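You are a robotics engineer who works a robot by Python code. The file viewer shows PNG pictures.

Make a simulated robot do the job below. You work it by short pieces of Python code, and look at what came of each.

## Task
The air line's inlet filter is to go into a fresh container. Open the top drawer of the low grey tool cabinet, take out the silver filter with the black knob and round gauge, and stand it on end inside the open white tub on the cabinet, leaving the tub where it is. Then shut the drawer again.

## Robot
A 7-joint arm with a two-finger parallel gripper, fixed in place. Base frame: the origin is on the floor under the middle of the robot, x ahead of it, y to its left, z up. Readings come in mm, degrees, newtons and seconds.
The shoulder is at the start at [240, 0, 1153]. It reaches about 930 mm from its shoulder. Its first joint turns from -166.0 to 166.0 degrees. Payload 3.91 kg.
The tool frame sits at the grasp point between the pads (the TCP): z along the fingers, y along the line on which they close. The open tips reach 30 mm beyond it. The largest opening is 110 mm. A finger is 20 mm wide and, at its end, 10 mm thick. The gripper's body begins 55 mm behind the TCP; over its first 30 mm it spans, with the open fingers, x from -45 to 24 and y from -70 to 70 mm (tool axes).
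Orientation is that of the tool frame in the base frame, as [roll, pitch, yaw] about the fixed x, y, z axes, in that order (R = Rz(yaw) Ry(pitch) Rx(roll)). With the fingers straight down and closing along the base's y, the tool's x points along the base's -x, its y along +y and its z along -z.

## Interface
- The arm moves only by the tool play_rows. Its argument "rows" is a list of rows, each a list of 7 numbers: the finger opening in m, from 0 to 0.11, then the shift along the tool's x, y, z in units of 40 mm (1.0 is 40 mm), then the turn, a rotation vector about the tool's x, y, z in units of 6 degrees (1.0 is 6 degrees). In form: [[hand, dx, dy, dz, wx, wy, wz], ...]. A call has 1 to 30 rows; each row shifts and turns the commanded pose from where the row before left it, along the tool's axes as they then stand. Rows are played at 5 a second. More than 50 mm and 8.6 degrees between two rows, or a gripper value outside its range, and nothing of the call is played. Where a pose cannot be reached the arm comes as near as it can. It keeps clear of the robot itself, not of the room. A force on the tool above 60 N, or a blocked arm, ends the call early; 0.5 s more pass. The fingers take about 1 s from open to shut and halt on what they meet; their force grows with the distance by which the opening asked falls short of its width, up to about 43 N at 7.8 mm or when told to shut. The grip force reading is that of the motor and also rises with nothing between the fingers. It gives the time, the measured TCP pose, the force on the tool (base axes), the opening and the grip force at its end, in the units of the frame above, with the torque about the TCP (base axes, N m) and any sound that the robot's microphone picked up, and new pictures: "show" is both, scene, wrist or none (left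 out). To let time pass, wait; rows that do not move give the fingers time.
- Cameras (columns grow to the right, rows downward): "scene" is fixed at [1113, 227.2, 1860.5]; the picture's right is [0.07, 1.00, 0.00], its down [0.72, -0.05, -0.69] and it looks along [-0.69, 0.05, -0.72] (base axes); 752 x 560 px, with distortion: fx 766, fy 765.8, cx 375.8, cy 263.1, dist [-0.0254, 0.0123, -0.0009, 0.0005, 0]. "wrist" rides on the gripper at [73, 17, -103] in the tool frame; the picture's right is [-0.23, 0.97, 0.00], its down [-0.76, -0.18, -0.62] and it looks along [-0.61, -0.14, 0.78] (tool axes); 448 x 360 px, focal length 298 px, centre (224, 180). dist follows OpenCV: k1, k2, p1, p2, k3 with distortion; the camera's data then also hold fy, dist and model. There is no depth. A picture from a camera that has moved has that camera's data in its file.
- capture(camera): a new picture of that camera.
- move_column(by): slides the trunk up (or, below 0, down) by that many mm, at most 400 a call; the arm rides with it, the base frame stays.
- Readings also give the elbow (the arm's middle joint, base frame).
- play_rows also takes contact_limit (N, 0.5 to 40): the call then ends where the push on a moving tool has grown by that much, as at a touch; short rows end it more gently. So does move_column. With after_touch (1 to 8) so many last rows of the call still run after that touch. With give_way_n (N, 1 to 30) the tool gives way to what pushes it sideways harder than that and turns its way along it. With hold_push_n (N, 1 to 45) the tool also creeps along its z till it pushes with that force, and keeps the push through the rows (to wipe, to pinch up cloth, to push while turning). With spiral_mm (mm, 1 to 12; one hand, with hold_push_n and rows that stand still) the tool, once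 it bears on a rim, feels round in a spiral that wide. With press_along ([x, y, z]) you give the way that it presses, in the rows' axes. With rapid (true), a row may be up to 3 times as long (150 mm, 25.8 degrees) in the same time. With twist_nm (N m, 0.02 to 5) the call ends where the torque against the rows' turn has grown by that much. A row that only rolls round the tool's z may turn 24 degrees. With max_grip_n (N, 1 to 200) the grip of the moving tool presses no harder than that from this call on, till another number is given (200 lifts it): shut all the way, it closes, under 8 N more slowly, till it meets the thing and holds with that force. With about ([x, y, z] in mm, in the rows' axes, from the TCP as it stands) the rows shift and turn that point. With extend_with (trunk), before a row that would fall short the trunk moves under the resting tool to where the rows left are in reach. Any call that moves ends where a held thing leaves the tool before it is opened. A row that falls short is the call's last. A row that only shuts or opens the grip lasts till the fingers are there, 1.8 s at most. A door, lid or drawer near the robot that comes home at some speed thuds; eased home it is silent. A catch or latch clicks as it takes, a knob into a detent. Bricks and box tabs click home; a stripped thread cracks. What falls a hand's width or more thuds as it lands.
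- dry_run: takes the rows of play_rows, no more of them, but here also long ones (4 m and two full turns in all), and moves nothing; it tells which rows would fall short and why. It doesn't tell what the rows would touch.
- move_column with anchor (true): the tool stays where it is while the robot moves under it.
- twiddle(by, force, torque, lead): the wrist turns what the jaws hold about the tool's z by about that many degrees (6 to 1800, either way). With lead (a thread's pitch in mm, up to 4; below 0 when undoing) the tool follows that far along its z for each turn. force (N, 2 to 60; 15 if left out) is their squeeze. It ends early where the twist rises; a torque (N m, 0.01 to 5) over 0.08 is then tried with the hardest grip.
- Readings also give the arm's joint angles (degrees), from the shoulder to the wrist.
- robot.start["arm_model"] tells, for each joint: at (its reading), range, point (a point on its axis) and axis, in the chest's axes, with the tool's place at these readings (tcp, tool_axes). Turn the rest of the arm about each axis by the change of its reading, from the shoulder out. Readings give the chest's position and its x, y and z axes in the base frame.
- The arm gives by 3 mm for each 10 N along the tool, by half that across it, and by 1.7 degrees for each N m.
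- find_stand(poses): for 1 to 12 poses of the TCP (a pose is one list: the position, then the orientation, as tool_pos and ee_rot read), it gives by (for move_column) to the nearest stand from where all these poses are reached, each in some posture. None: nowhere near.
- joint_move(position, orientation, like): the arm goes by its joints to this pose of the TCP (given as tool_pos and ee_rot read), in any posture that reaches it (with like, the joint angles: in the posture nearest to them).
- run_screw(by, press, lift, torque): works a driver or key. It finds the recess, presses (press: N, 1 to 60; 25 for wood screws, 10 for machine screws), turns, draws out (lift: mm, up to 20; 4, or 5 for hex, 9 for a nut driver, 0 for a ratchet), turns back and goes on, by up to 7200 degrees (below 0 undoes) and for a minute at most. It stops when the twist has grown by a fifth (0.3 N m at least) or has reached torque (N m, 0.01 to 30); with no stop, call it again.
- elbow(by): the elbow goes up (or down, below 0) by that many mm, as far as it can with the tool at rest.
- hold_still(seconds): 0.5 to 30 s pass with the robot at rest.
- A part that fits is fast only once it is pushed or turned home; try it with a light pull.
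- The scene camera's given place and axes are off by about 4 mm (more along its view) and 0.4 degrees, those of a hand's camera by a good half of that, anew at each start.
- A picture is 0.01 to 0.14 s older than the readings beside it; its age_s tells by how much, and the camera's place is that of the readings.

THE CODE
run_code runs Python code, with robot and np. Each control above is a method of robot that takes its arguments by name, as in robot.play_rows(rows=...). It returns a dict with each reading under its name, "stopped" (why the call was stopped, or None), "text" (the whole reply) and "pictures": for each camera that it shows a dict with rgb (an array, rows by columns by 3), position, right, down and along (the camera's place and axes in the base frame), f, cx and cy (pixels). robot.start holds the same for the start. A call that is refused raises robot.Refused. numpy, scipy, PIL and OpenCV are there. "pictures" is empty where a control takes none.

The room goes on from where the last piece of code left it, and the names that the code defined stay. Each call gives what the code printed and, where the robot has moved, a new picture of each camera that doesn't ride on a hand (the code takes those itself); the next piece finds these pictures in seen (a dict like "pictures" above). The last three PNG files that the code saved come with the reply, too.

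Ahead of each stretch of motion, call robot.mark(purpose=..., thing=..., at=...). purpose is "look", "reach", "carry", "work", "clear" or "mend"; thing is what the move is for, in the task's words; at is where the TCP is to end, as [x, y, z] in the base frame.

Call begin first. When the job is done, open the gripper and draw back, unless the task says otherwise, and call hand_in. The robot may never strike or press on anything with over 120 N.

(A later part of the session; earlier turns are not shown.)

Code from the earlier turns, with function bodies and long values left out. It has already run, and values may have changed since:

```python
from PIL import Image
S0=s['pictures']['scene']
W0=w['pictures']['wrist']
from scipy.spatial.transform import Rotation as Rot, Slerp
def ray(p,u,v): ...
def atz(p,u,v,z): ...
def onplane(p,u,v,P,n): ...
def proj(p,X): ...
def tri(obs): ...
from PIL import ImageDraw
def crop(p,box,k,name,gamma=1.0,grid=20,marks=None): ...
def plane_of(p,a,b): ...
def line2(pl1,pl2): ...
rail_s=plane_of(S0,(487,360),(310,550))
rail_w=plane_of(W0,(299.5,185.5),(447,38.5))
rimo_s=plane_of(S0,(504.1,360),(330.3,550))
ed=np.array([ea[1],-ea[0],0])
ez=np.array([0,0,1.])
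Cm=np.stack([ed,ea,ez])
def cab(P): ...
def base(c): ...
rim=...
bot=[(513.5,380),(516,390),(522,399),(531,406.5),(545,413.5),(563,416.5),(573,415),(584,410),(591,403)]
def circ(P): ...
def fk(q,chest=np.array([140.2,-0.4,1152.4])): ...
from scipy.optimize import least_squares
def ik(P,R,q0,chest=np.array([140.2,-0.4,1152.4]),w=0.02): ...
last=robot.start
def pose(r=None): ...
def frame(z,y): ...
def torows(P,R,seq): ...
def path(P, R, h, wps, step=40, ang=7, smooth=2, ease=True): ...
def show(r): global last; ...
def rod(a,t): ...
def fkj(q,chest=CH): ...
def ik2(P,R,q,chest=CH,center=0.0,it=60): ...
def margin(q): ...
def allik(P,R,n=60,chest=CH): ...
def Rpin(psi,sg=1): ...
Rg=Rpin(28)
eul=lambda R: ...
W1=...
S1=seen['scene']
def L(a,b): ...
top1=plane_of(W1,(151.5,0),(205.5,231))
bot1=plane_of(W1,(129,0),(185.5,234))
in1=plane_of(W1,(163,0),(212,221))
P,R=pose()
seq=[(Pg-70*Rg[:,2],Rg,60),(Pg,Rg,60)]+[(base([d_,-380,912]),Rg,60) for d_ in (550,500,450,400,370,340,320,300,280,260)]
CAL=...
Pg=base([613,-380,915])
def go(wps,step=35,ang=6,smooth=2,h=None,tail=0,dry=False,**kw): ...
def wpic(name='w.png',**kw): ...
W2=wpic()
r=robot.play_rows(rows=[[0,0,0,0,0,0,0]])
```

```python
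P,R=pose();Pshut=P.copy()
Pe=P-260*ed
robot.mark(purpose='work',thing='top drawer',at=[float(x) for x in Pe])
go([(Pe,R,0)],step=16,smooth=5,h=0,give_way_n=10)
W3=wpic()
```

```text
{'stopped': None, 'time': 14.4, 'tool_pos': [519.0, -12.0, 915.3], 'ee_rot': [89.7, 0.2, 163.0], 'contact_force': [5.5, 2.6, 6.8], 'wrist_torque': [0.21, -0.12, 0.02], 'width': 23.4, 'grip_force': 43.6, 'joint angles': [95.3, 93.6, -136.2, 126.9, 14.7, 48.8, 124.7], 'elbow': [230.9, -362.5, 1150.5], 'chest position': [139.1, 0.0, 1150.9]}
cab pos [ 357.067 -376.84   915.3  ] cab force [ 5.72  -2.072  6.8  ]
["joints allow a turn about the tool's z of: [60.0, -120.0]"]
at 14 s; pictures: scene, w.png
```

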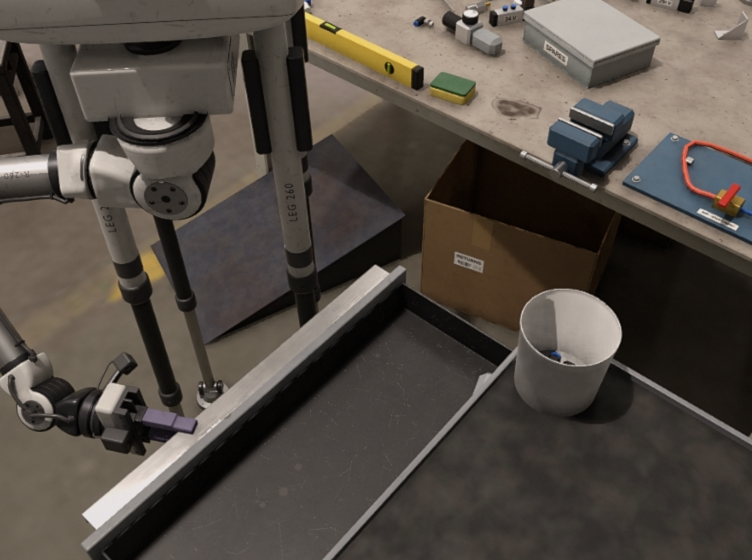

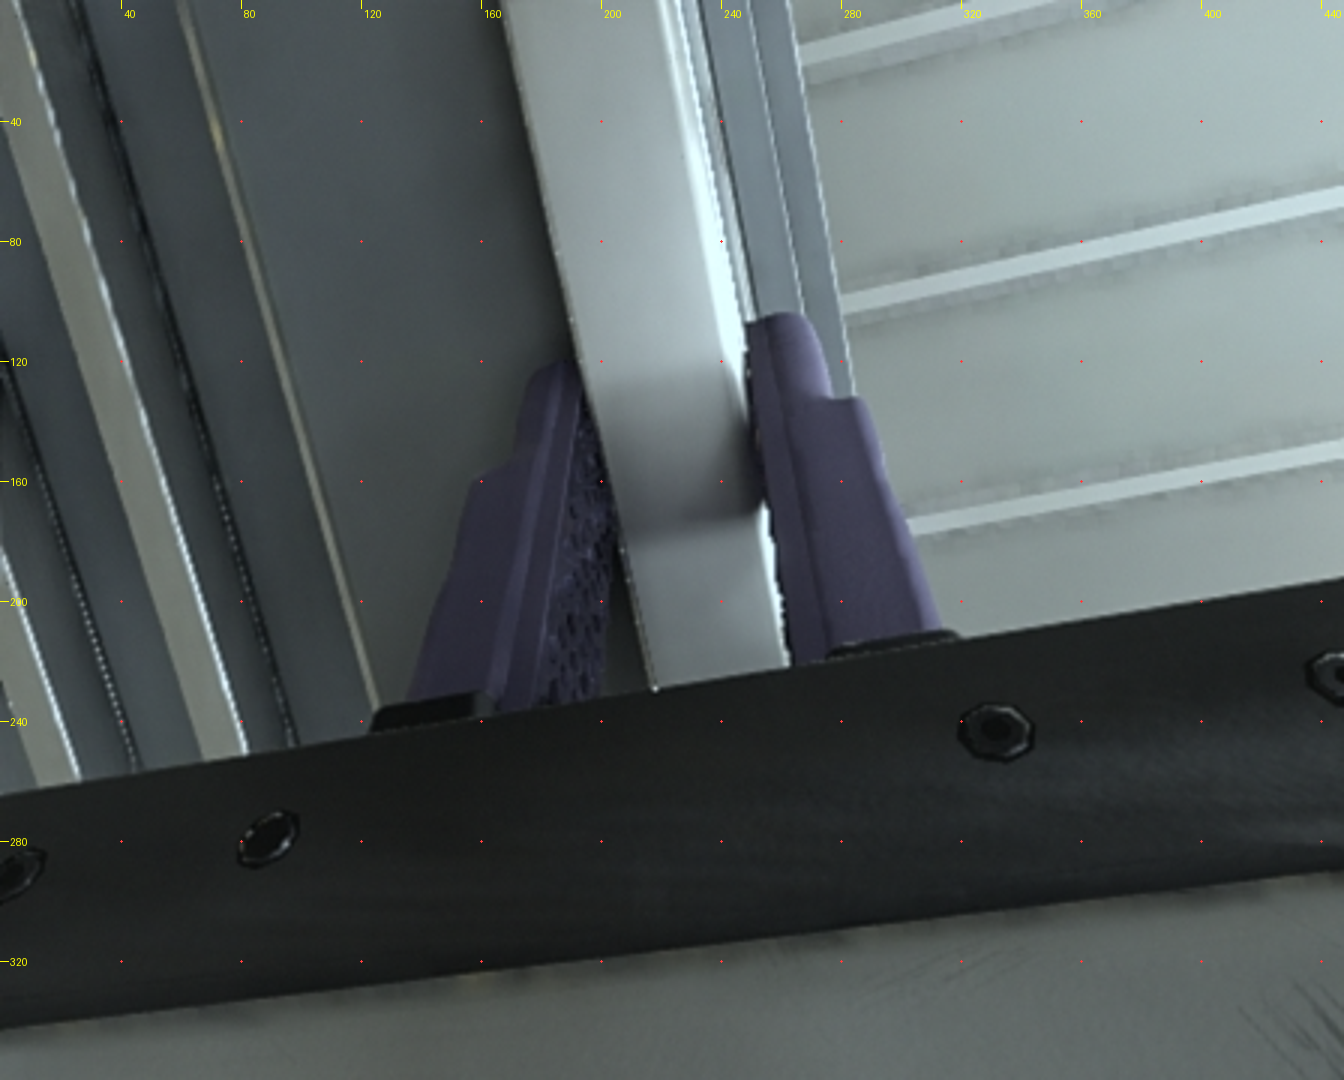

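```python
S3=seen['scene'];P,R=pose()
crop(S3,(60,340,260,470),7,'a.png',gamma=0.7,marks=proj(S3,[P+R@np.array(v) for v in ([10,11.7,30],[-10,11.7,30],[10,21.7,30],[-10,21.7,30],[73,17,-103])]))
crop(S3,(260,220,540,430),5,'b.png',gamma=0.7)
def symtri(a,b,off=(0,0)):
    o1,r1=ray(S3,a[0]-off[0],a[1]-off[1]);o2,r2=ray(S3,b[0]-off[0],b[1]-off[1]);m=np.array([1,-1,1]);o2=o2*m;r2=r2*m
    t=np.linalg.lstsq(np.c_[r1,-r2],o2-o1,rcond=None)[0];return o1+t[0]*r1,o2+t[1]*r2
for off in((0,0),(3,-2.5)):
    print(symtri((301,283),(135,288),off),symtri((328,476),(200,487),off),symtri((317,386),(171,396),off))
seq=[(P-k*ed,R,0) for k in (20,40,60,80,100,120,140)]
print(robot.dry_run(rows=torows(P,R,seq))['text'])
print(cab(atz(S3,375,264.5,927)),cab(atz(S3,83,514,927)),cab(atz(S3,485,376,880)),cab(atz(S3,407,308,845)))
```

```text
(array([111.717, 158.052, 771.411]), array([105.999, 157.919, 776.677])) (array([ 79.419, 173.736, -48.057]), array([ 85.348, 173.636, -51.265])) (array([ 82.319, 167.878, 384.049]), array([ 84.497, 167.863, 382.529]))
(array([140.491, 153.967, 796.249]), array([134.879, 153.84 , 801.386])) (array([121.031, 167.426,  16.488]), array([126.728, 167.334,  13.426])) (array([117.72 , 162.677, 425.777]), array([119.809, 162.663, 424.328]))
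every row is in reach
[364.036  48.839 927.   ] [ 367.218 -535.616  927.   ] [621.161  11.429 880.   ] [423.483  64.916 845.   ]
at 14 s; pictures: scene, a.png, b.png
```

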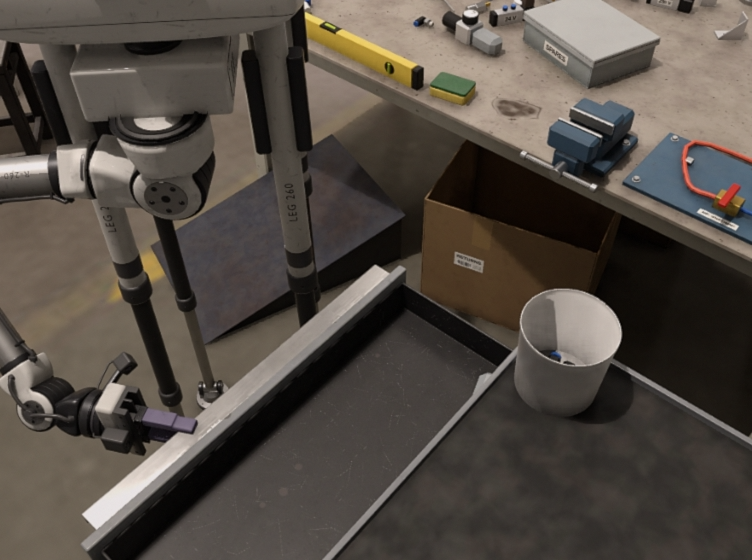

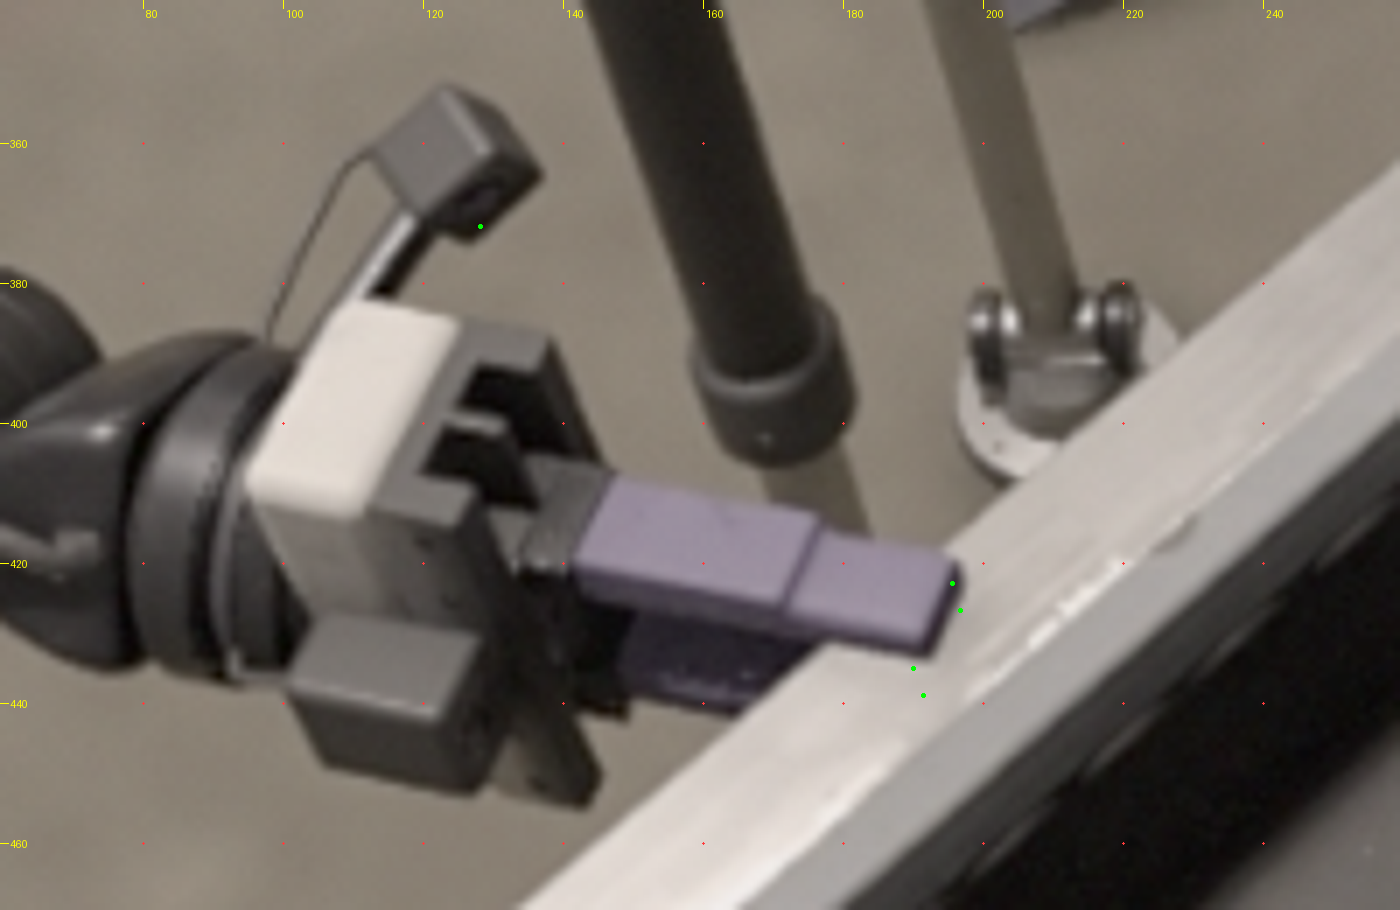

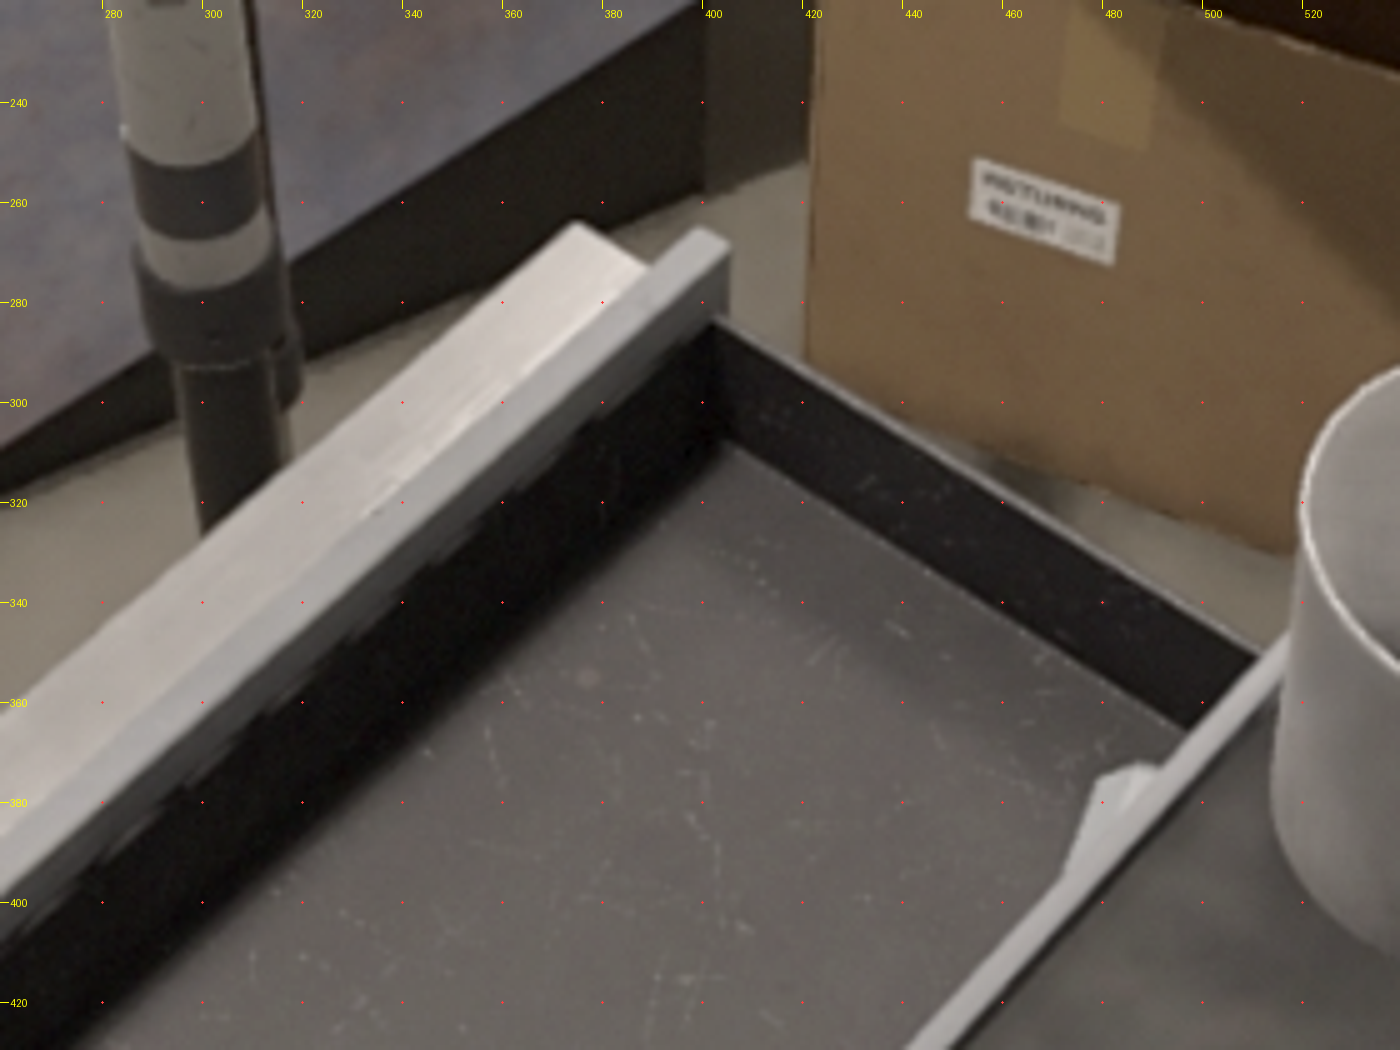

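```python
CAL+=[(P+R@np.array([10,11.7,30]),(197.3,422.8)),(P+R@np.array([-10,11.7,30]),(192.5,433.8))]
P,R=pose();Pe=P-105*ed
robot.mark(purpose='work',thing='top drawer',at=[float(x) for x in Pe])
go([(Pe,R,0)],step=10,smooth=3,h=0,give_way_n=10,contact_limit=20)
S4=robot.capture(camera='scene')['pictures']['scene'];crop(S4,(260,200,540,500),4,'b.png',gamma=0.7)
```

```text
{'stopped': None, 'time': 19.1, 'tool_pos': [445.9, -86.9, 916.5], 'ee_rot': [89.7, 0.2, 163.1], 'contact_force': [3.5, 4.8, 1.9], 'wrist_torque': [0.17, -0.13, 0.06], 'width': 23.4, 'grip_force': 42.9, 'joint angles': [104.9, 101.3, -142.6, 124.6, 9.6, 63.9, 122.5], 'elbow': [168.8, -352.6, 1195.9], 'chest position': [139.2, 0.1, 1150.9]}
cab pos [ 252.411 -377.713  916.5  ] cab force [5.872 0.897 1.9  ]
["joints allow a turn about the tool's z of: [50.0, -40.0]"]
at 19 s; pictures: scene, b.png
```

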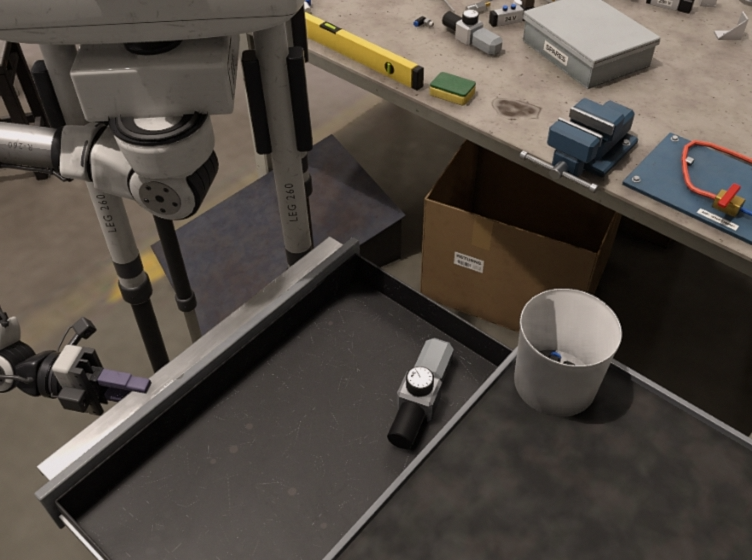

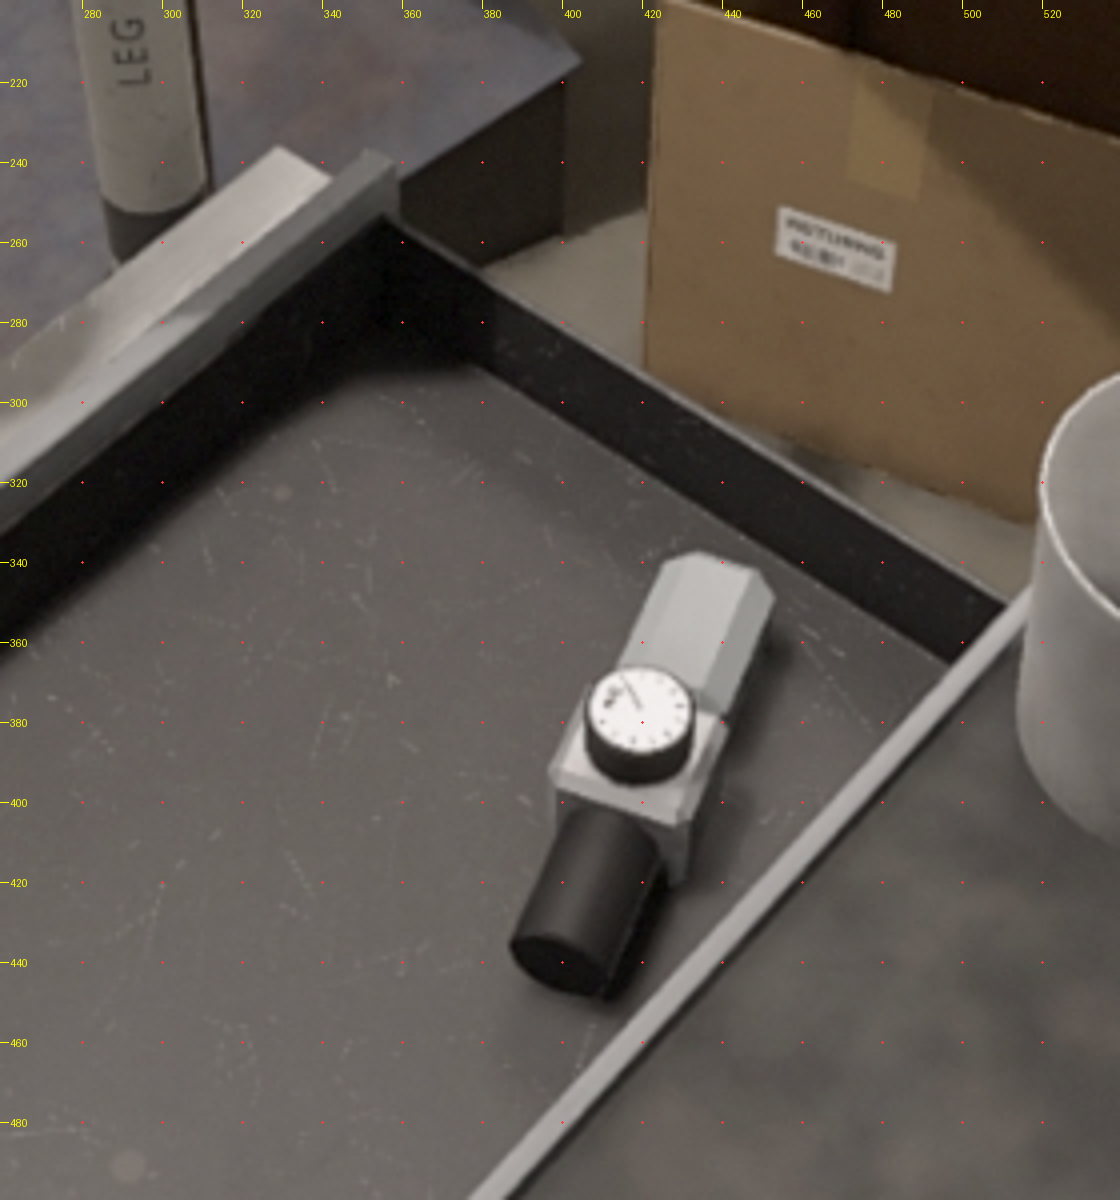

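```python
P,R=pose();Popen=P.copy();Ropen=R.copy()
def adj(p,x):
    q=dict(p);Rr=Rot.from_rotvec(np.radians(x[:3])).as_matrix()
    for k in('right','down','along'):q[k]=Rr@p[k]
    q['position']=p['position']+x[3:6];return q
def res(x):
    c=adj(S4,x);r=[]
    for X,uv in CAL:r+=list((proj(c,X)[0]-uv)/1.0)
    for uv in((487,360),(310,550)):r.append((cab(atz(c,*uv,927))[0]-619.5)/2)
    for uv in((375,264.5),(83,514)):r.append((cab(atz(c,*uv,927))[0]-361.2)/2)
    a=atz(c,328,476,12);b=atz(c,200,487,12);r+=[(a[1]+b[1])/4,(a[0]-b[0])/5]
    r.append((cab(atz(c,83,514,927))[1]+540)/4)
    return np.r_[r,x[:3]/0.3,x[3:6]/4]
sol=least_squares(res,np.zeros(6));XS=sol.x;print(XS,sol.fun)
C4=adj(S4,XS)
crop(S4,(375,325,470,460),10,'b.png',gamma=0.7,grid=10)
print('wall floor line')
for z in (835,845,855):print(z,cab(atz(C4,378,290,z)),cab(atz(C4,496,365,z)))
for z in (905,915):print('wall top',z,cab(atz(C4,357,254,z)),cab(atz(C4,510,351,z)))
print('front top',cab(atz(C4,358,239,931)),cab(atz(C4,352,237,931)),cab(atz(C4,329,236.5,927)))
for z in (885,895,905):print(z,[cab(atz(C4,*uv,z)).round() for uv in((397,393),(429,404),(441,382),(407,373))])
for z in (915,925):print('gauge',cab(atz(C4,419.5,376.5,z)),np.linalg.norm(atz(C4,406,377,z)-atz(C4,433,377,z)))
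print('knob end',cab(atz(C4,399.5,440.5,872)),np.linalg.norm(atz(C4,387,436,872)-atz(C4,412.5,445,872)),'bowl end',cab(atz(C4,441.5,339.5,885)))
for z in (952,956,960): print('bot',z,circ([atz(C4,*uv,z) for uv in bot]))
for z in (1075,1080,1085,1090): print('rim',z,circ([atz(C4,*uv,z) for uv in rim]))
```

```text
[-0.148 -0.08   0.124 -0.159 -0.703 -3.464] [-0.39   0.128 -0.378 -0.39   0.473  0.582  2.261  1.32   1.658  2.457
  0.783  1.283  1.498  3.206  0.185 -1.53  -0.046 -0.493 -0.265  0.414
 -0.04  -0.176 -0.866]
wall floor line
835 [351.909  63.138 835.   ] [606.122  63.313 835.   ]
845 [357.709  56.353 845.   ] [609.435  56.526 845.   ]
855 [363.509  49.568 855.   ] [612.747  49.739 855.   ]
wall top 905 [310.16   55.779 905.   ] [630.653  52.033 905.   ]
wall top 915 [316.825  48.572 915.   ] [633.951  44.865 915.   ]
front top [304.724  65.3   931.   ] [293.544  62.262 931.   ] [259.447  40.212 927.   ]
885 [array([ 538., -111.,  885.]), array([587., -95., 885.]), array([577., -52., 885.]), array([527., -72., 885.])]
895 [array([ 543., -116.,  895.]), array([ 591., -101.,  895.]), array([581., -58., 895.]), array([531., -78., 895.])]
905 [array([ 547., -122.,  905.]), array([ 595., -106.,  905.]), array([584., -64., 905.]), array([535., -84., 905.])]
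gauge [557.76 -82.54 915.  ] 40.26308866760381
gauge [561.867 -88.356 925.   ] 39.83568382652294
knob end [ 588.4   -165.529  872.   ] 39.81824004029136 bowl end [527.513  14.377 885.   ]
bot 952 (array([500.007, 524.705]), np.float64(58.58882964327132), np.float64(0.3050387084796631))
bot 956 (array([502.715, 523.387]), np.float64(58.32988388433422), np.float64(0.3036905252108876))
bot 960 (array([505.424, 522.069]), np.float64(58.07093812539941), np.float64(0.3023423419420893))
rim 1075 (array([497.616, 525.352]), np.float64(65.33184842725407), np.float64(0.3581701159688879))
rim 1080 (array([501.549, 523.441]), np.float64(64.91414501525904), np.float64(0.355880132092444))
rim 1085 (array([505.483, 521.53 ]), np.float64(64.49644160325663), np.float64(0.35359014821600154))
rim 1090 (array([509.416, 519.62 ]), np.float64(64.07873819125578), np.float64(0.35130016433955297))
at 19 s; pictures: b.png
```

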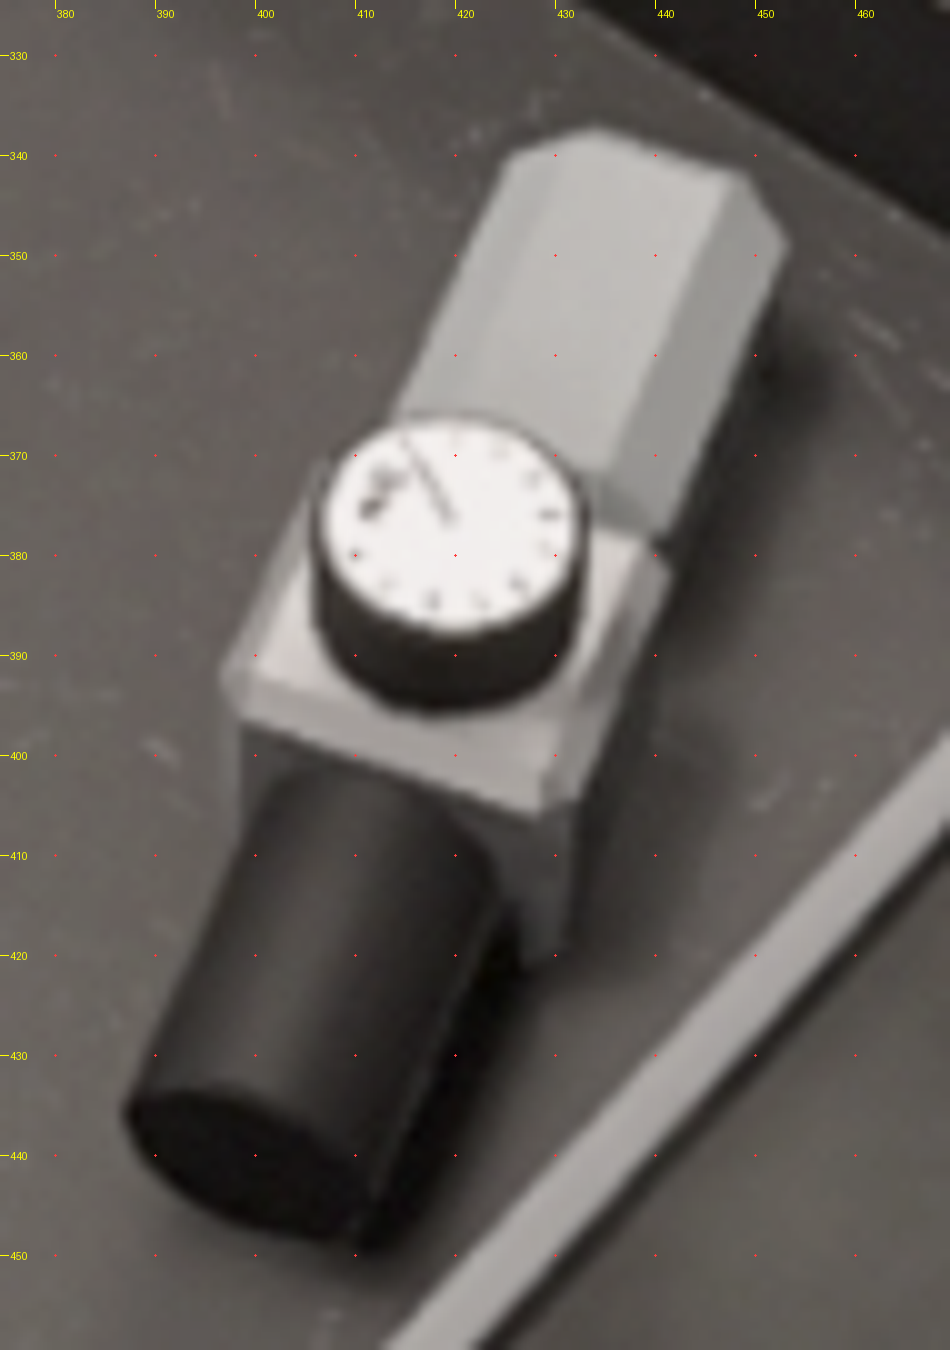

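```python
def boxedges(lo,hi):
    import itertools
    V=[np.array(v,float) for v in itertools.product(*zip(lo,hi))]
    return [(a,b) for i,a in enumerate(V) for b in V[i+1:] if (a!=b).sum()==1]
def overlay(p,box,k,name,segs,gamma=0.7,cam=None,grid=0):
    crop(p,box,k,name,gamma=gamma,grid=grid);I=Image.open(name);d=ImageDraw.Draw(I)
    for a,b in segs:
        uv=(proj(cam or p,[a,b])-box[:2]+.5)*k;d.line([*uv[0],*uv[1]],fill=(0,255,0))
    I.save(name)
GB=[((-24,-55,-70),(24,55,-55)),((-26,-58,-98),(26,58,-72)),((-45,-20,-92),(-24,20,-60))]
for S,(P_,R_),box,nm in((S4,(Popen,Ropen),(0,300,170,430),'a.png'),(S1,(np.array([639.7,-2.1,985.2]),Rg),(0,380,220,540),'b.png'),(S0,pose(robot.start),(0,0,200,230),'c.png')):
    segs=[(P_+R_@a,P_+R_@b) for g_ in GB for a,b in boxedges(*g_)]
    overlay(S,box,6 if nm!='c.png' else 5,nm,segs,cam=adj(S,XS))
```

```text
at 19 s; pictures: a.png, b.png, c.png
```

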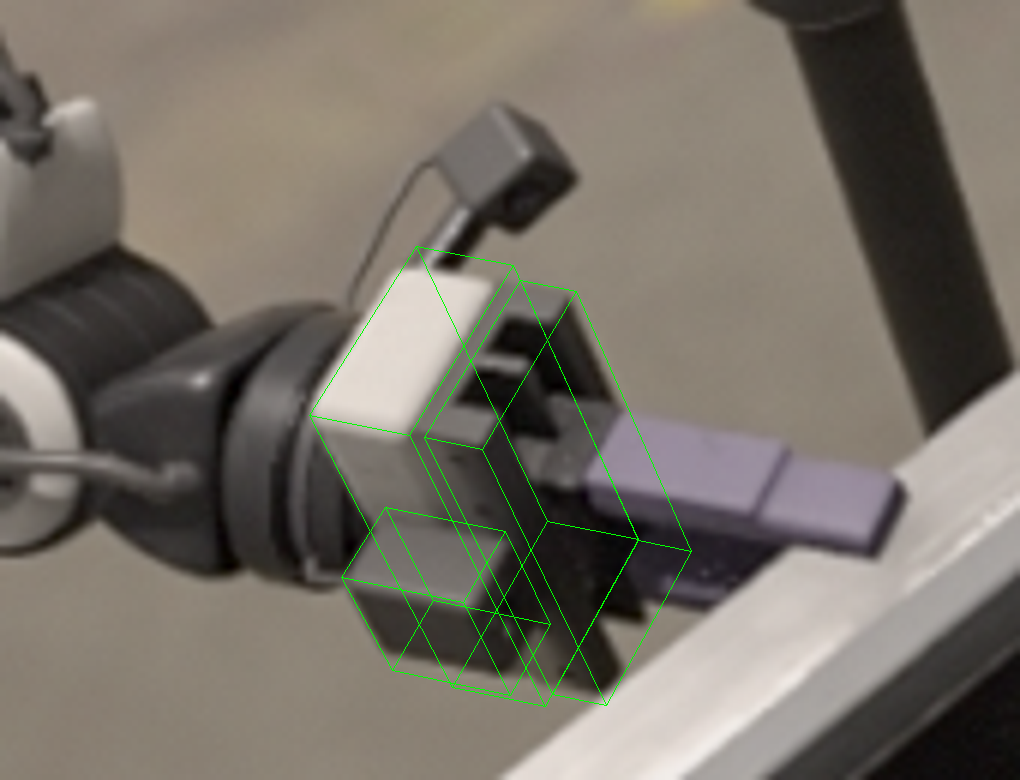

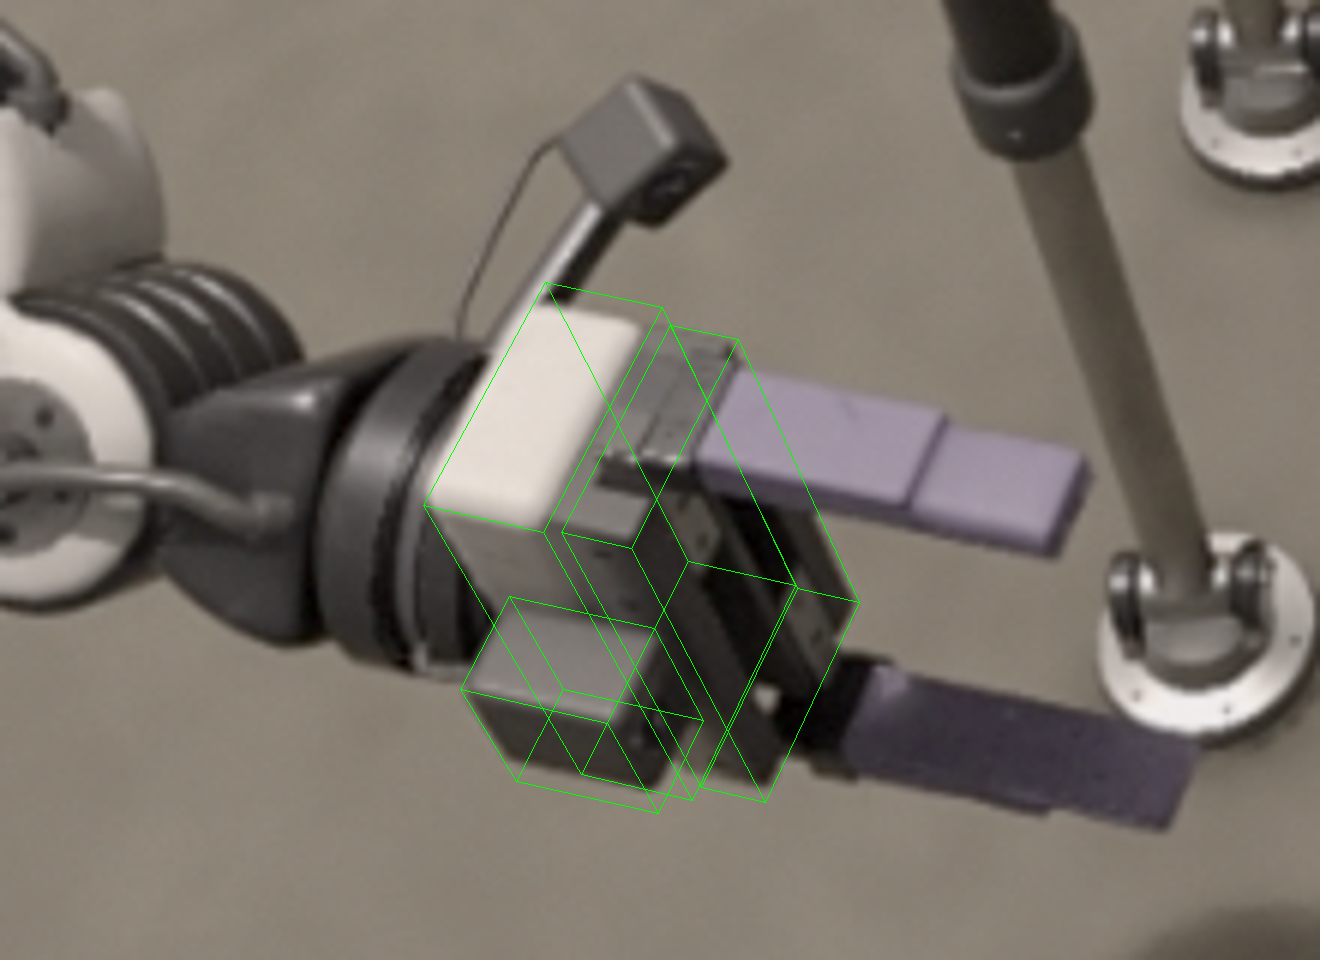

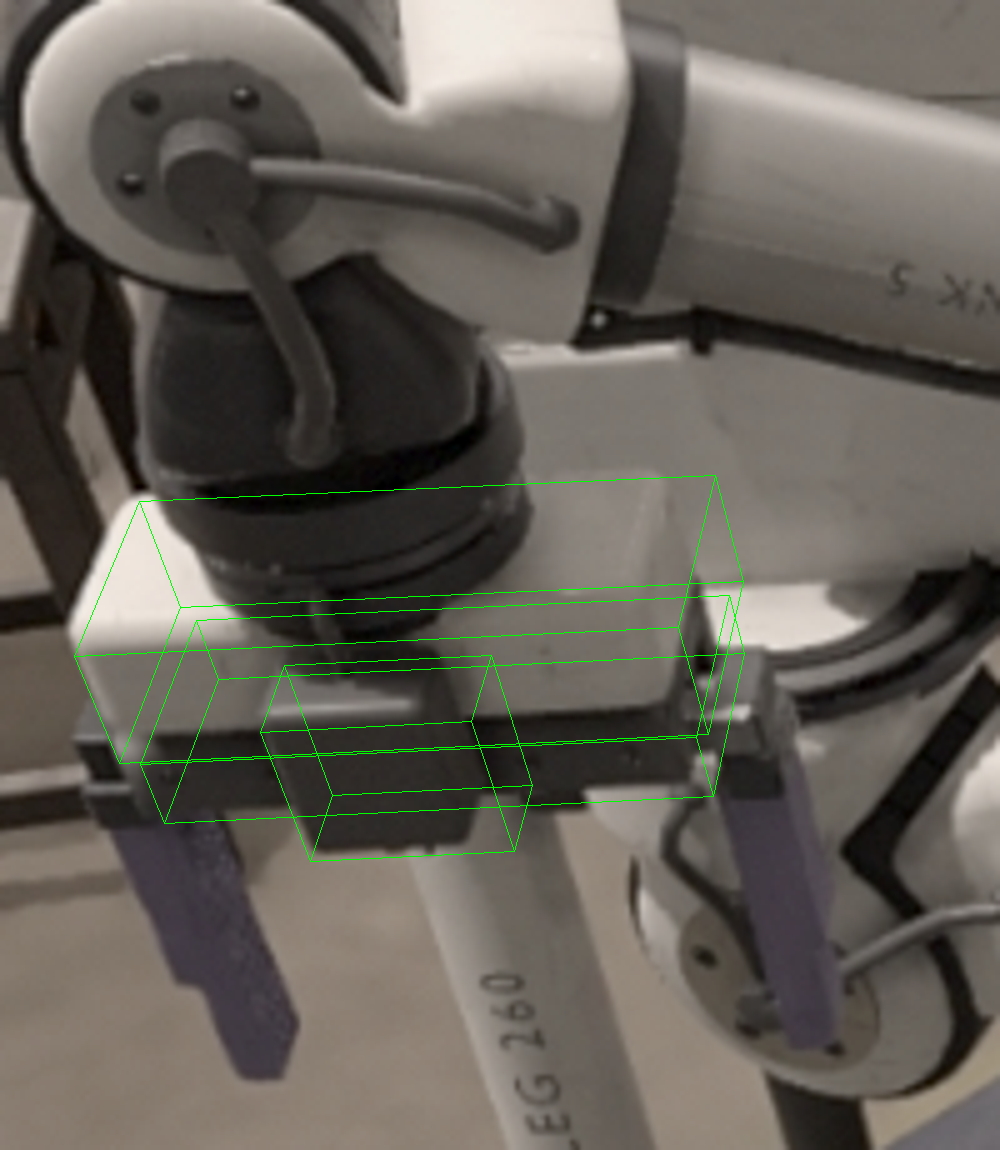

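```python
P0_,R0_=pose(robot.start)
CAL2=CAL+[(P0_+R0_@np.array(v),uv) for v,uv in(((10,-55,30),(59.3,204.3)),((-10,-55,30),(56.2,215.2)),((-10,55,30),(157.2,208.7)))]
CAL2+=[(Popen+Ropen@np.array(v),uv) for v,uv in(((10,11.7,30),(150.7,382.2)),((-10,11.7,30),(146,392.5)))]
def res(x):
    c=adj(S4,x);r=[]
    for X,uv in CAL2:r+=list((proj(c,X)[0]-uv)/1.0)
    for uv in((487,360),(310,550)):r.append((cab(atz(c,*uv,927))[0]-620-x[6])/1)
    for uv in((375,264.5),(83,514)):r.append((cab(atz(c,*uv,927))[0]-361.7-x[6]-x[7])/1)
    a=atz(c,328.5,477,8);b=atz(c,200.7,486,8);r+=[(a[1]+b[1])/4,(a[0]-b[0])/5]
    a=atz(c,321,387.5,8);b=atz(c,213,395.5,8);r+=[(a[1]+b[1])/4,(a[0]-b[0])/5]
    r.append((cab(atz(c,83,514,927))[1]+540)/4)
    return np.r_[r,x[:3]/0.35,x[3:6]/5,x[6]/2,x[7]/2]
sol=least_squares(res,np.zeros(8));XS=sol.x;print(XS,sol.fun)
C4=adj(S4,XS)
def symtri(a,b):
    o1,r1=ray(C4,*a);o2,r2=ray(C4,*b);m=np.array([1,-1,1]);o2=o2*m;r2=r2*m
    t=np.linalg.lstsq(np.c_[r1,-r2],o2-o1,rcond=None)[0];return o1+t[0]*r1,o2+t[1]*r2
print(symtri((301,283),(135,288)),symtri((328.5,477),(200.7,486)),symtri((317,386),(171,396)),atz(C4,328.5,477,8))
print('rail left end',cab(atz(C4,503,343,927)),cab(atz(C4,375,264.5,927)),cab(atz(C4,329,236.5,927)),'right',cab(atz(C4,83,514,927)),cab(atz(C4,37.5,467,927)))
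print('front outer top',cab(atz(C4,352,237,931)),'rim outer',cab(atz(C4,504.1,360,968)),cab(atz(C4,330.3,550,968)))
for z in (885,895):print(z,[cab(atz(C4,*uv,z)).round() for uv in((396.5,392),(432.5,404),(441.8,381.7))])
print('knob end',cab(atz(C4,399.5,440.7,868)),'bowl end',cab(atz(C4,441.5,339.5,888)))
crop(S1,(60,20,360,330),4,'a.png',gamma=0.6)
```

```text
[-0.411 -0.31  -0.065 -4.457  1.931 -7.092  3.566  3.44 ] [-1.051 -0.637 -1.009 -1.057 -0.763  0.034  1.323  0.167  0.742  1.39
  1.091 -1.224  0.422  0.127  0.525  0.887  0.219  0.383 -0.79   1.318
  0.549 -0.517  0.778  0.082 -0.271  0.003  0.048 -0.604  0.15  -1.175
 -0.885 -0.187 -0.891  0.386 -1.418  1.783  1.72 ]
(array([134.172, 154.893, 782.621]), array([127.243, 154.701, 788.939])) (array([127.044, 166.836,  12.343]), array([127.031, 166.836,  12.35 ])) (array([119.078, 162.601, 420.091]), array([119.847, 162.599, 419.559])) [124.729 166.689   8.   ]
rail left end [624.486  36.993 927.   ] [369.483  36.872 927.   ] [265.535  36.408 927.   ] right [ 368.788 -539.4    927.   ] [ 265.603 -539.986  927.   ]
front outer top [299.56   58.062 931.   ] rim outer [656.86  -16.662 968.   ] [ 655.5   -379.428  968.   ]
885 [array([ 540., -113.,  885.]), array([594., -95., 885.]), array([580., -54., 885.])]
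895 [array([ 544., -119.,  895.]), array([ 598., -101.,  895.]), array([584., -60., 895.])]
knob end [ 589.39 -166.78  868.  ] bowl end [532.484   7.926 888.   ]
at 19 s; pictures: a.png
```

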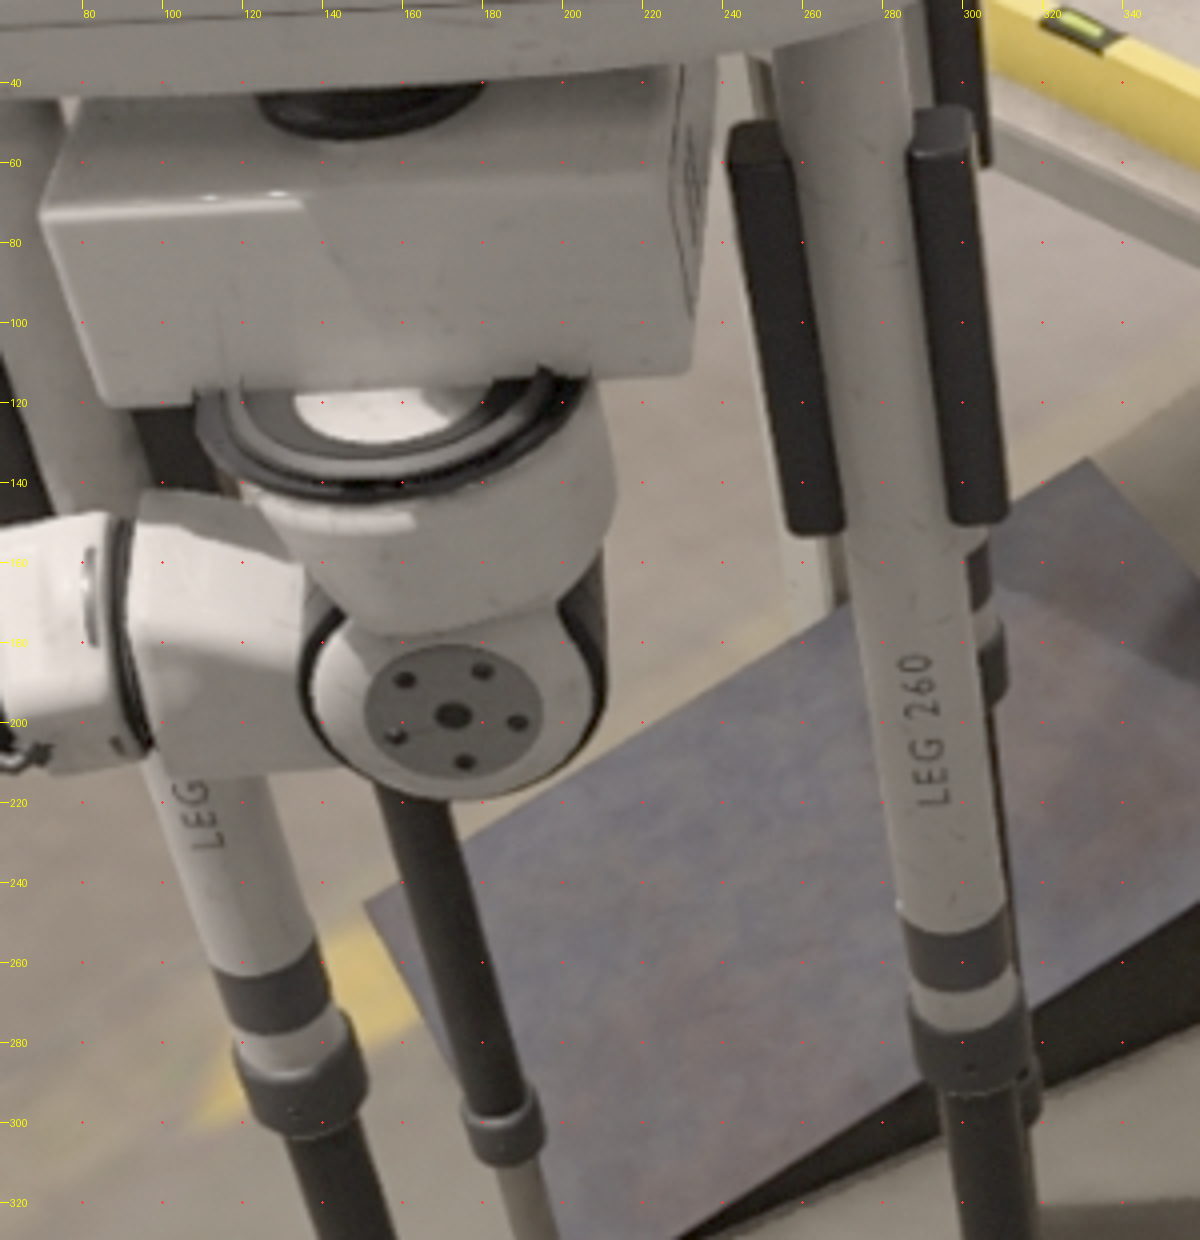

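```python
def boxpts(lo,hi,n=6):
    return np.array([a+(b-a)*t for a,b in boxedges(lo,hi) for t in np.linspace(0,1,n)])
def grip_pts(w):
    pts=[boxpts((-24,-55,-72),(24,55,-55),12),boxpts((-26,-55,-100),(26,55,-72),12),boxpts((-45,-18,-92),(-24,18,-60)),boxpts((58,2,-128),(97,35,-95))]
    for s in(1,-1):
        pts+=[boxpts((-10,s*w/2,0),(10,s*(w/2+10),30)),boxpts((-11,s*w/2,-55),(11,s*(w/2+15),2),12),boxpts((-14,s*(w/2-5),-70),(14,s*(w/2+15),-48))]
    a=np.linspace(0,2*np.pi,24)
    for z,r_ in((-105,38),(-135,38),(-165,42),(-185,52),(-205,58),(-225,52)):pts.append(np.c_[r_*np.cos(a),r_*np.sin(a),0*a+z])
    return np.vstack(pts)
def clear_cab(P,R,w):
    G=grip_pts(w);X=(P+G@R.T)@Cm.T
    dd=np.hypot(np.maximum(653-X[:,0],0),np.maximum(X[:,2]-969,0));i=dd.argmin();return round(dd[i],1),G[i].round(),'minz',X[:,2].min().round()
def Rgrasp(u,th):
    th=np.radians(th);z=-u*np.sin(th)-ez*np.cos(th);return frame(z,np.cross(ez,u))
u=base([0.31,-0.951,0]);u/=np.linalg.norm(u)
for extra in(0,18):
  for th in(35,40,45):
    Rf=Rgrasp(u,th);Pf=base([561-extra,-80,868])+8*u-15*Rf[:,2]
    print(extra,th,clear_cab(Pf,Rf,76),min(clear_cab(Pf+k*ez,Rf,76)[0] for k in range(0,120,10)))
th=40;Rf=Rgrasp(u,th);Pf=base([543,-80,868])+8*u-15*Rf[:,2]
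P,R=pose();P1=P-18*ed;P2=P1-42*R[:,2]
Rl=Rf;Pl=base([680,-45,1190])
def Rstand(g,th):
    th=np.radians(th);g=np.array(g,float);g/=np.linalg.norm(g);return frame(-ez*np.sin(th)-g*np.cos(th),np.cross(g,ez))
Rm=Slerp([0,1],Rot.from_matrix([R,Rl]))(0.5).as_matrix()
seq=[(P1,R,0),(P2,R,50),(P2+ez*100,R,50),(base([480,-280,1120]),Rm,80),(Pl,Rl,80),(Pf+150*ez,Rf,76),(Pf,Rf,76),(Pf+200*ez,Rf,0),(np.array([480,500,1250]),Rstand([-0.8,-0.6,0],th),0),(np.array([495,520,1085]),Rstand([-0.8,-0.6,0],th),0)]
print(robot.dry_run(rows=torows(P,R,seq))['text'])
q=np.array(last['joint angles']);pp,rr=P,R
for w_ in seq:
    for p_,r_,h_ in path(pp,rr,0,[w_]):q,e=ik2(p_,r_,q,center=3)
    pp,rr=w_[:2];pts=fk(q)[2];print(q.round(),round(e,1),'elbow cab',cab(pts[3]).round(),'wrist',cab(pts[5]).round())
```

```text
0 35 (np.float64(10.2), array([ -26.,   55., -100.]), 'minz', np.float64(850.0)) 10.2
0 40 (np.float64(8.1), array([ -26.,   55., -100.]), 'minz', np.float64(850.0)) 8.1
0 45 (np.float64(6.3), array([ -26.,   55., -100.]), 'minz', np.float64(850.0)) 6.3
18 35 (np.float64(28.2), array([ -26.,   55., -100.]), 'minz', np.float64(850.0)) 28.2
18 40 (np.float64(26.1), array([ -26.,   55., -100.]), 'minz', np.float64(850.0)) 26.1
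18 45 (np.float64(24.3), array([ -26.,   55., -100.]), 'minz', np.float64(850.0)) 24.3
would fall short: row 3, 4, 5, 6, 7, 8, 9, 10 (row 3: the arm would meet the robot's body; short by 19.0 mm and 0.0 degrees; another posture of the arm reaches the last pose; with extend_with the robot looks for a place from which the rows are in reach)
[ 111.   99. -139.  124.    3.   66.  129.] 0.0 elbow cab [-151. -337. 1181.] wrist [  53. -474.  915.]
[ 116.   96. -136.  119.   -2.   73.  135.] 0.0 elbow cab [-166. -308. 1167.] wrist [  16. -493.  915.]
[ 124.  104. -123.  127.    2.   75.  144.] 0.0 elbow cab [-173. -265. 1222.] wrist [  16. -493. 1015.]
[ 84. 124. -89. 139.  29.  40. 172.] 141.9 elbow cab [   9. -425. 1354.] wrist [ 344. -426. 1217.]
[ -20.  124. -147.  118.   60.   62.  172.] 380.0 elbow cab [ 463. -286. 1329.] wrist [ 579. -139. 1020.]
[ -11.  124. -147.  133.   53.   55.  172.] 292.8 elbow cab [ 440. -333. 1329.] wrist [ 491. -177. 1007.]
[ -21.  124. -147.  123.   48.   43.  172.] 266.6 elbow cab [ 464. -282. 1329.] wrist [ 548. -128. 1013.]
[  -3.  124. -143.  135.   56.   57.  172.] 305.9 elbow cab [ 418. -364. 1330.] wrist [ 479. -196. 1016.]
[ 38. 124. -83. 125.  18.  -5. 172.] 364.1 elbow cab [ 241. -460. 1357.] wrist [ 531. -255. 1290.]
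[ -35.  124. -144.  145.   26.   70.  172.] 934.7 elbow cab [ 482. -205. 1330.] wrist [ 389.  -46. 1019.]
at 19 s; pictures: scene
```

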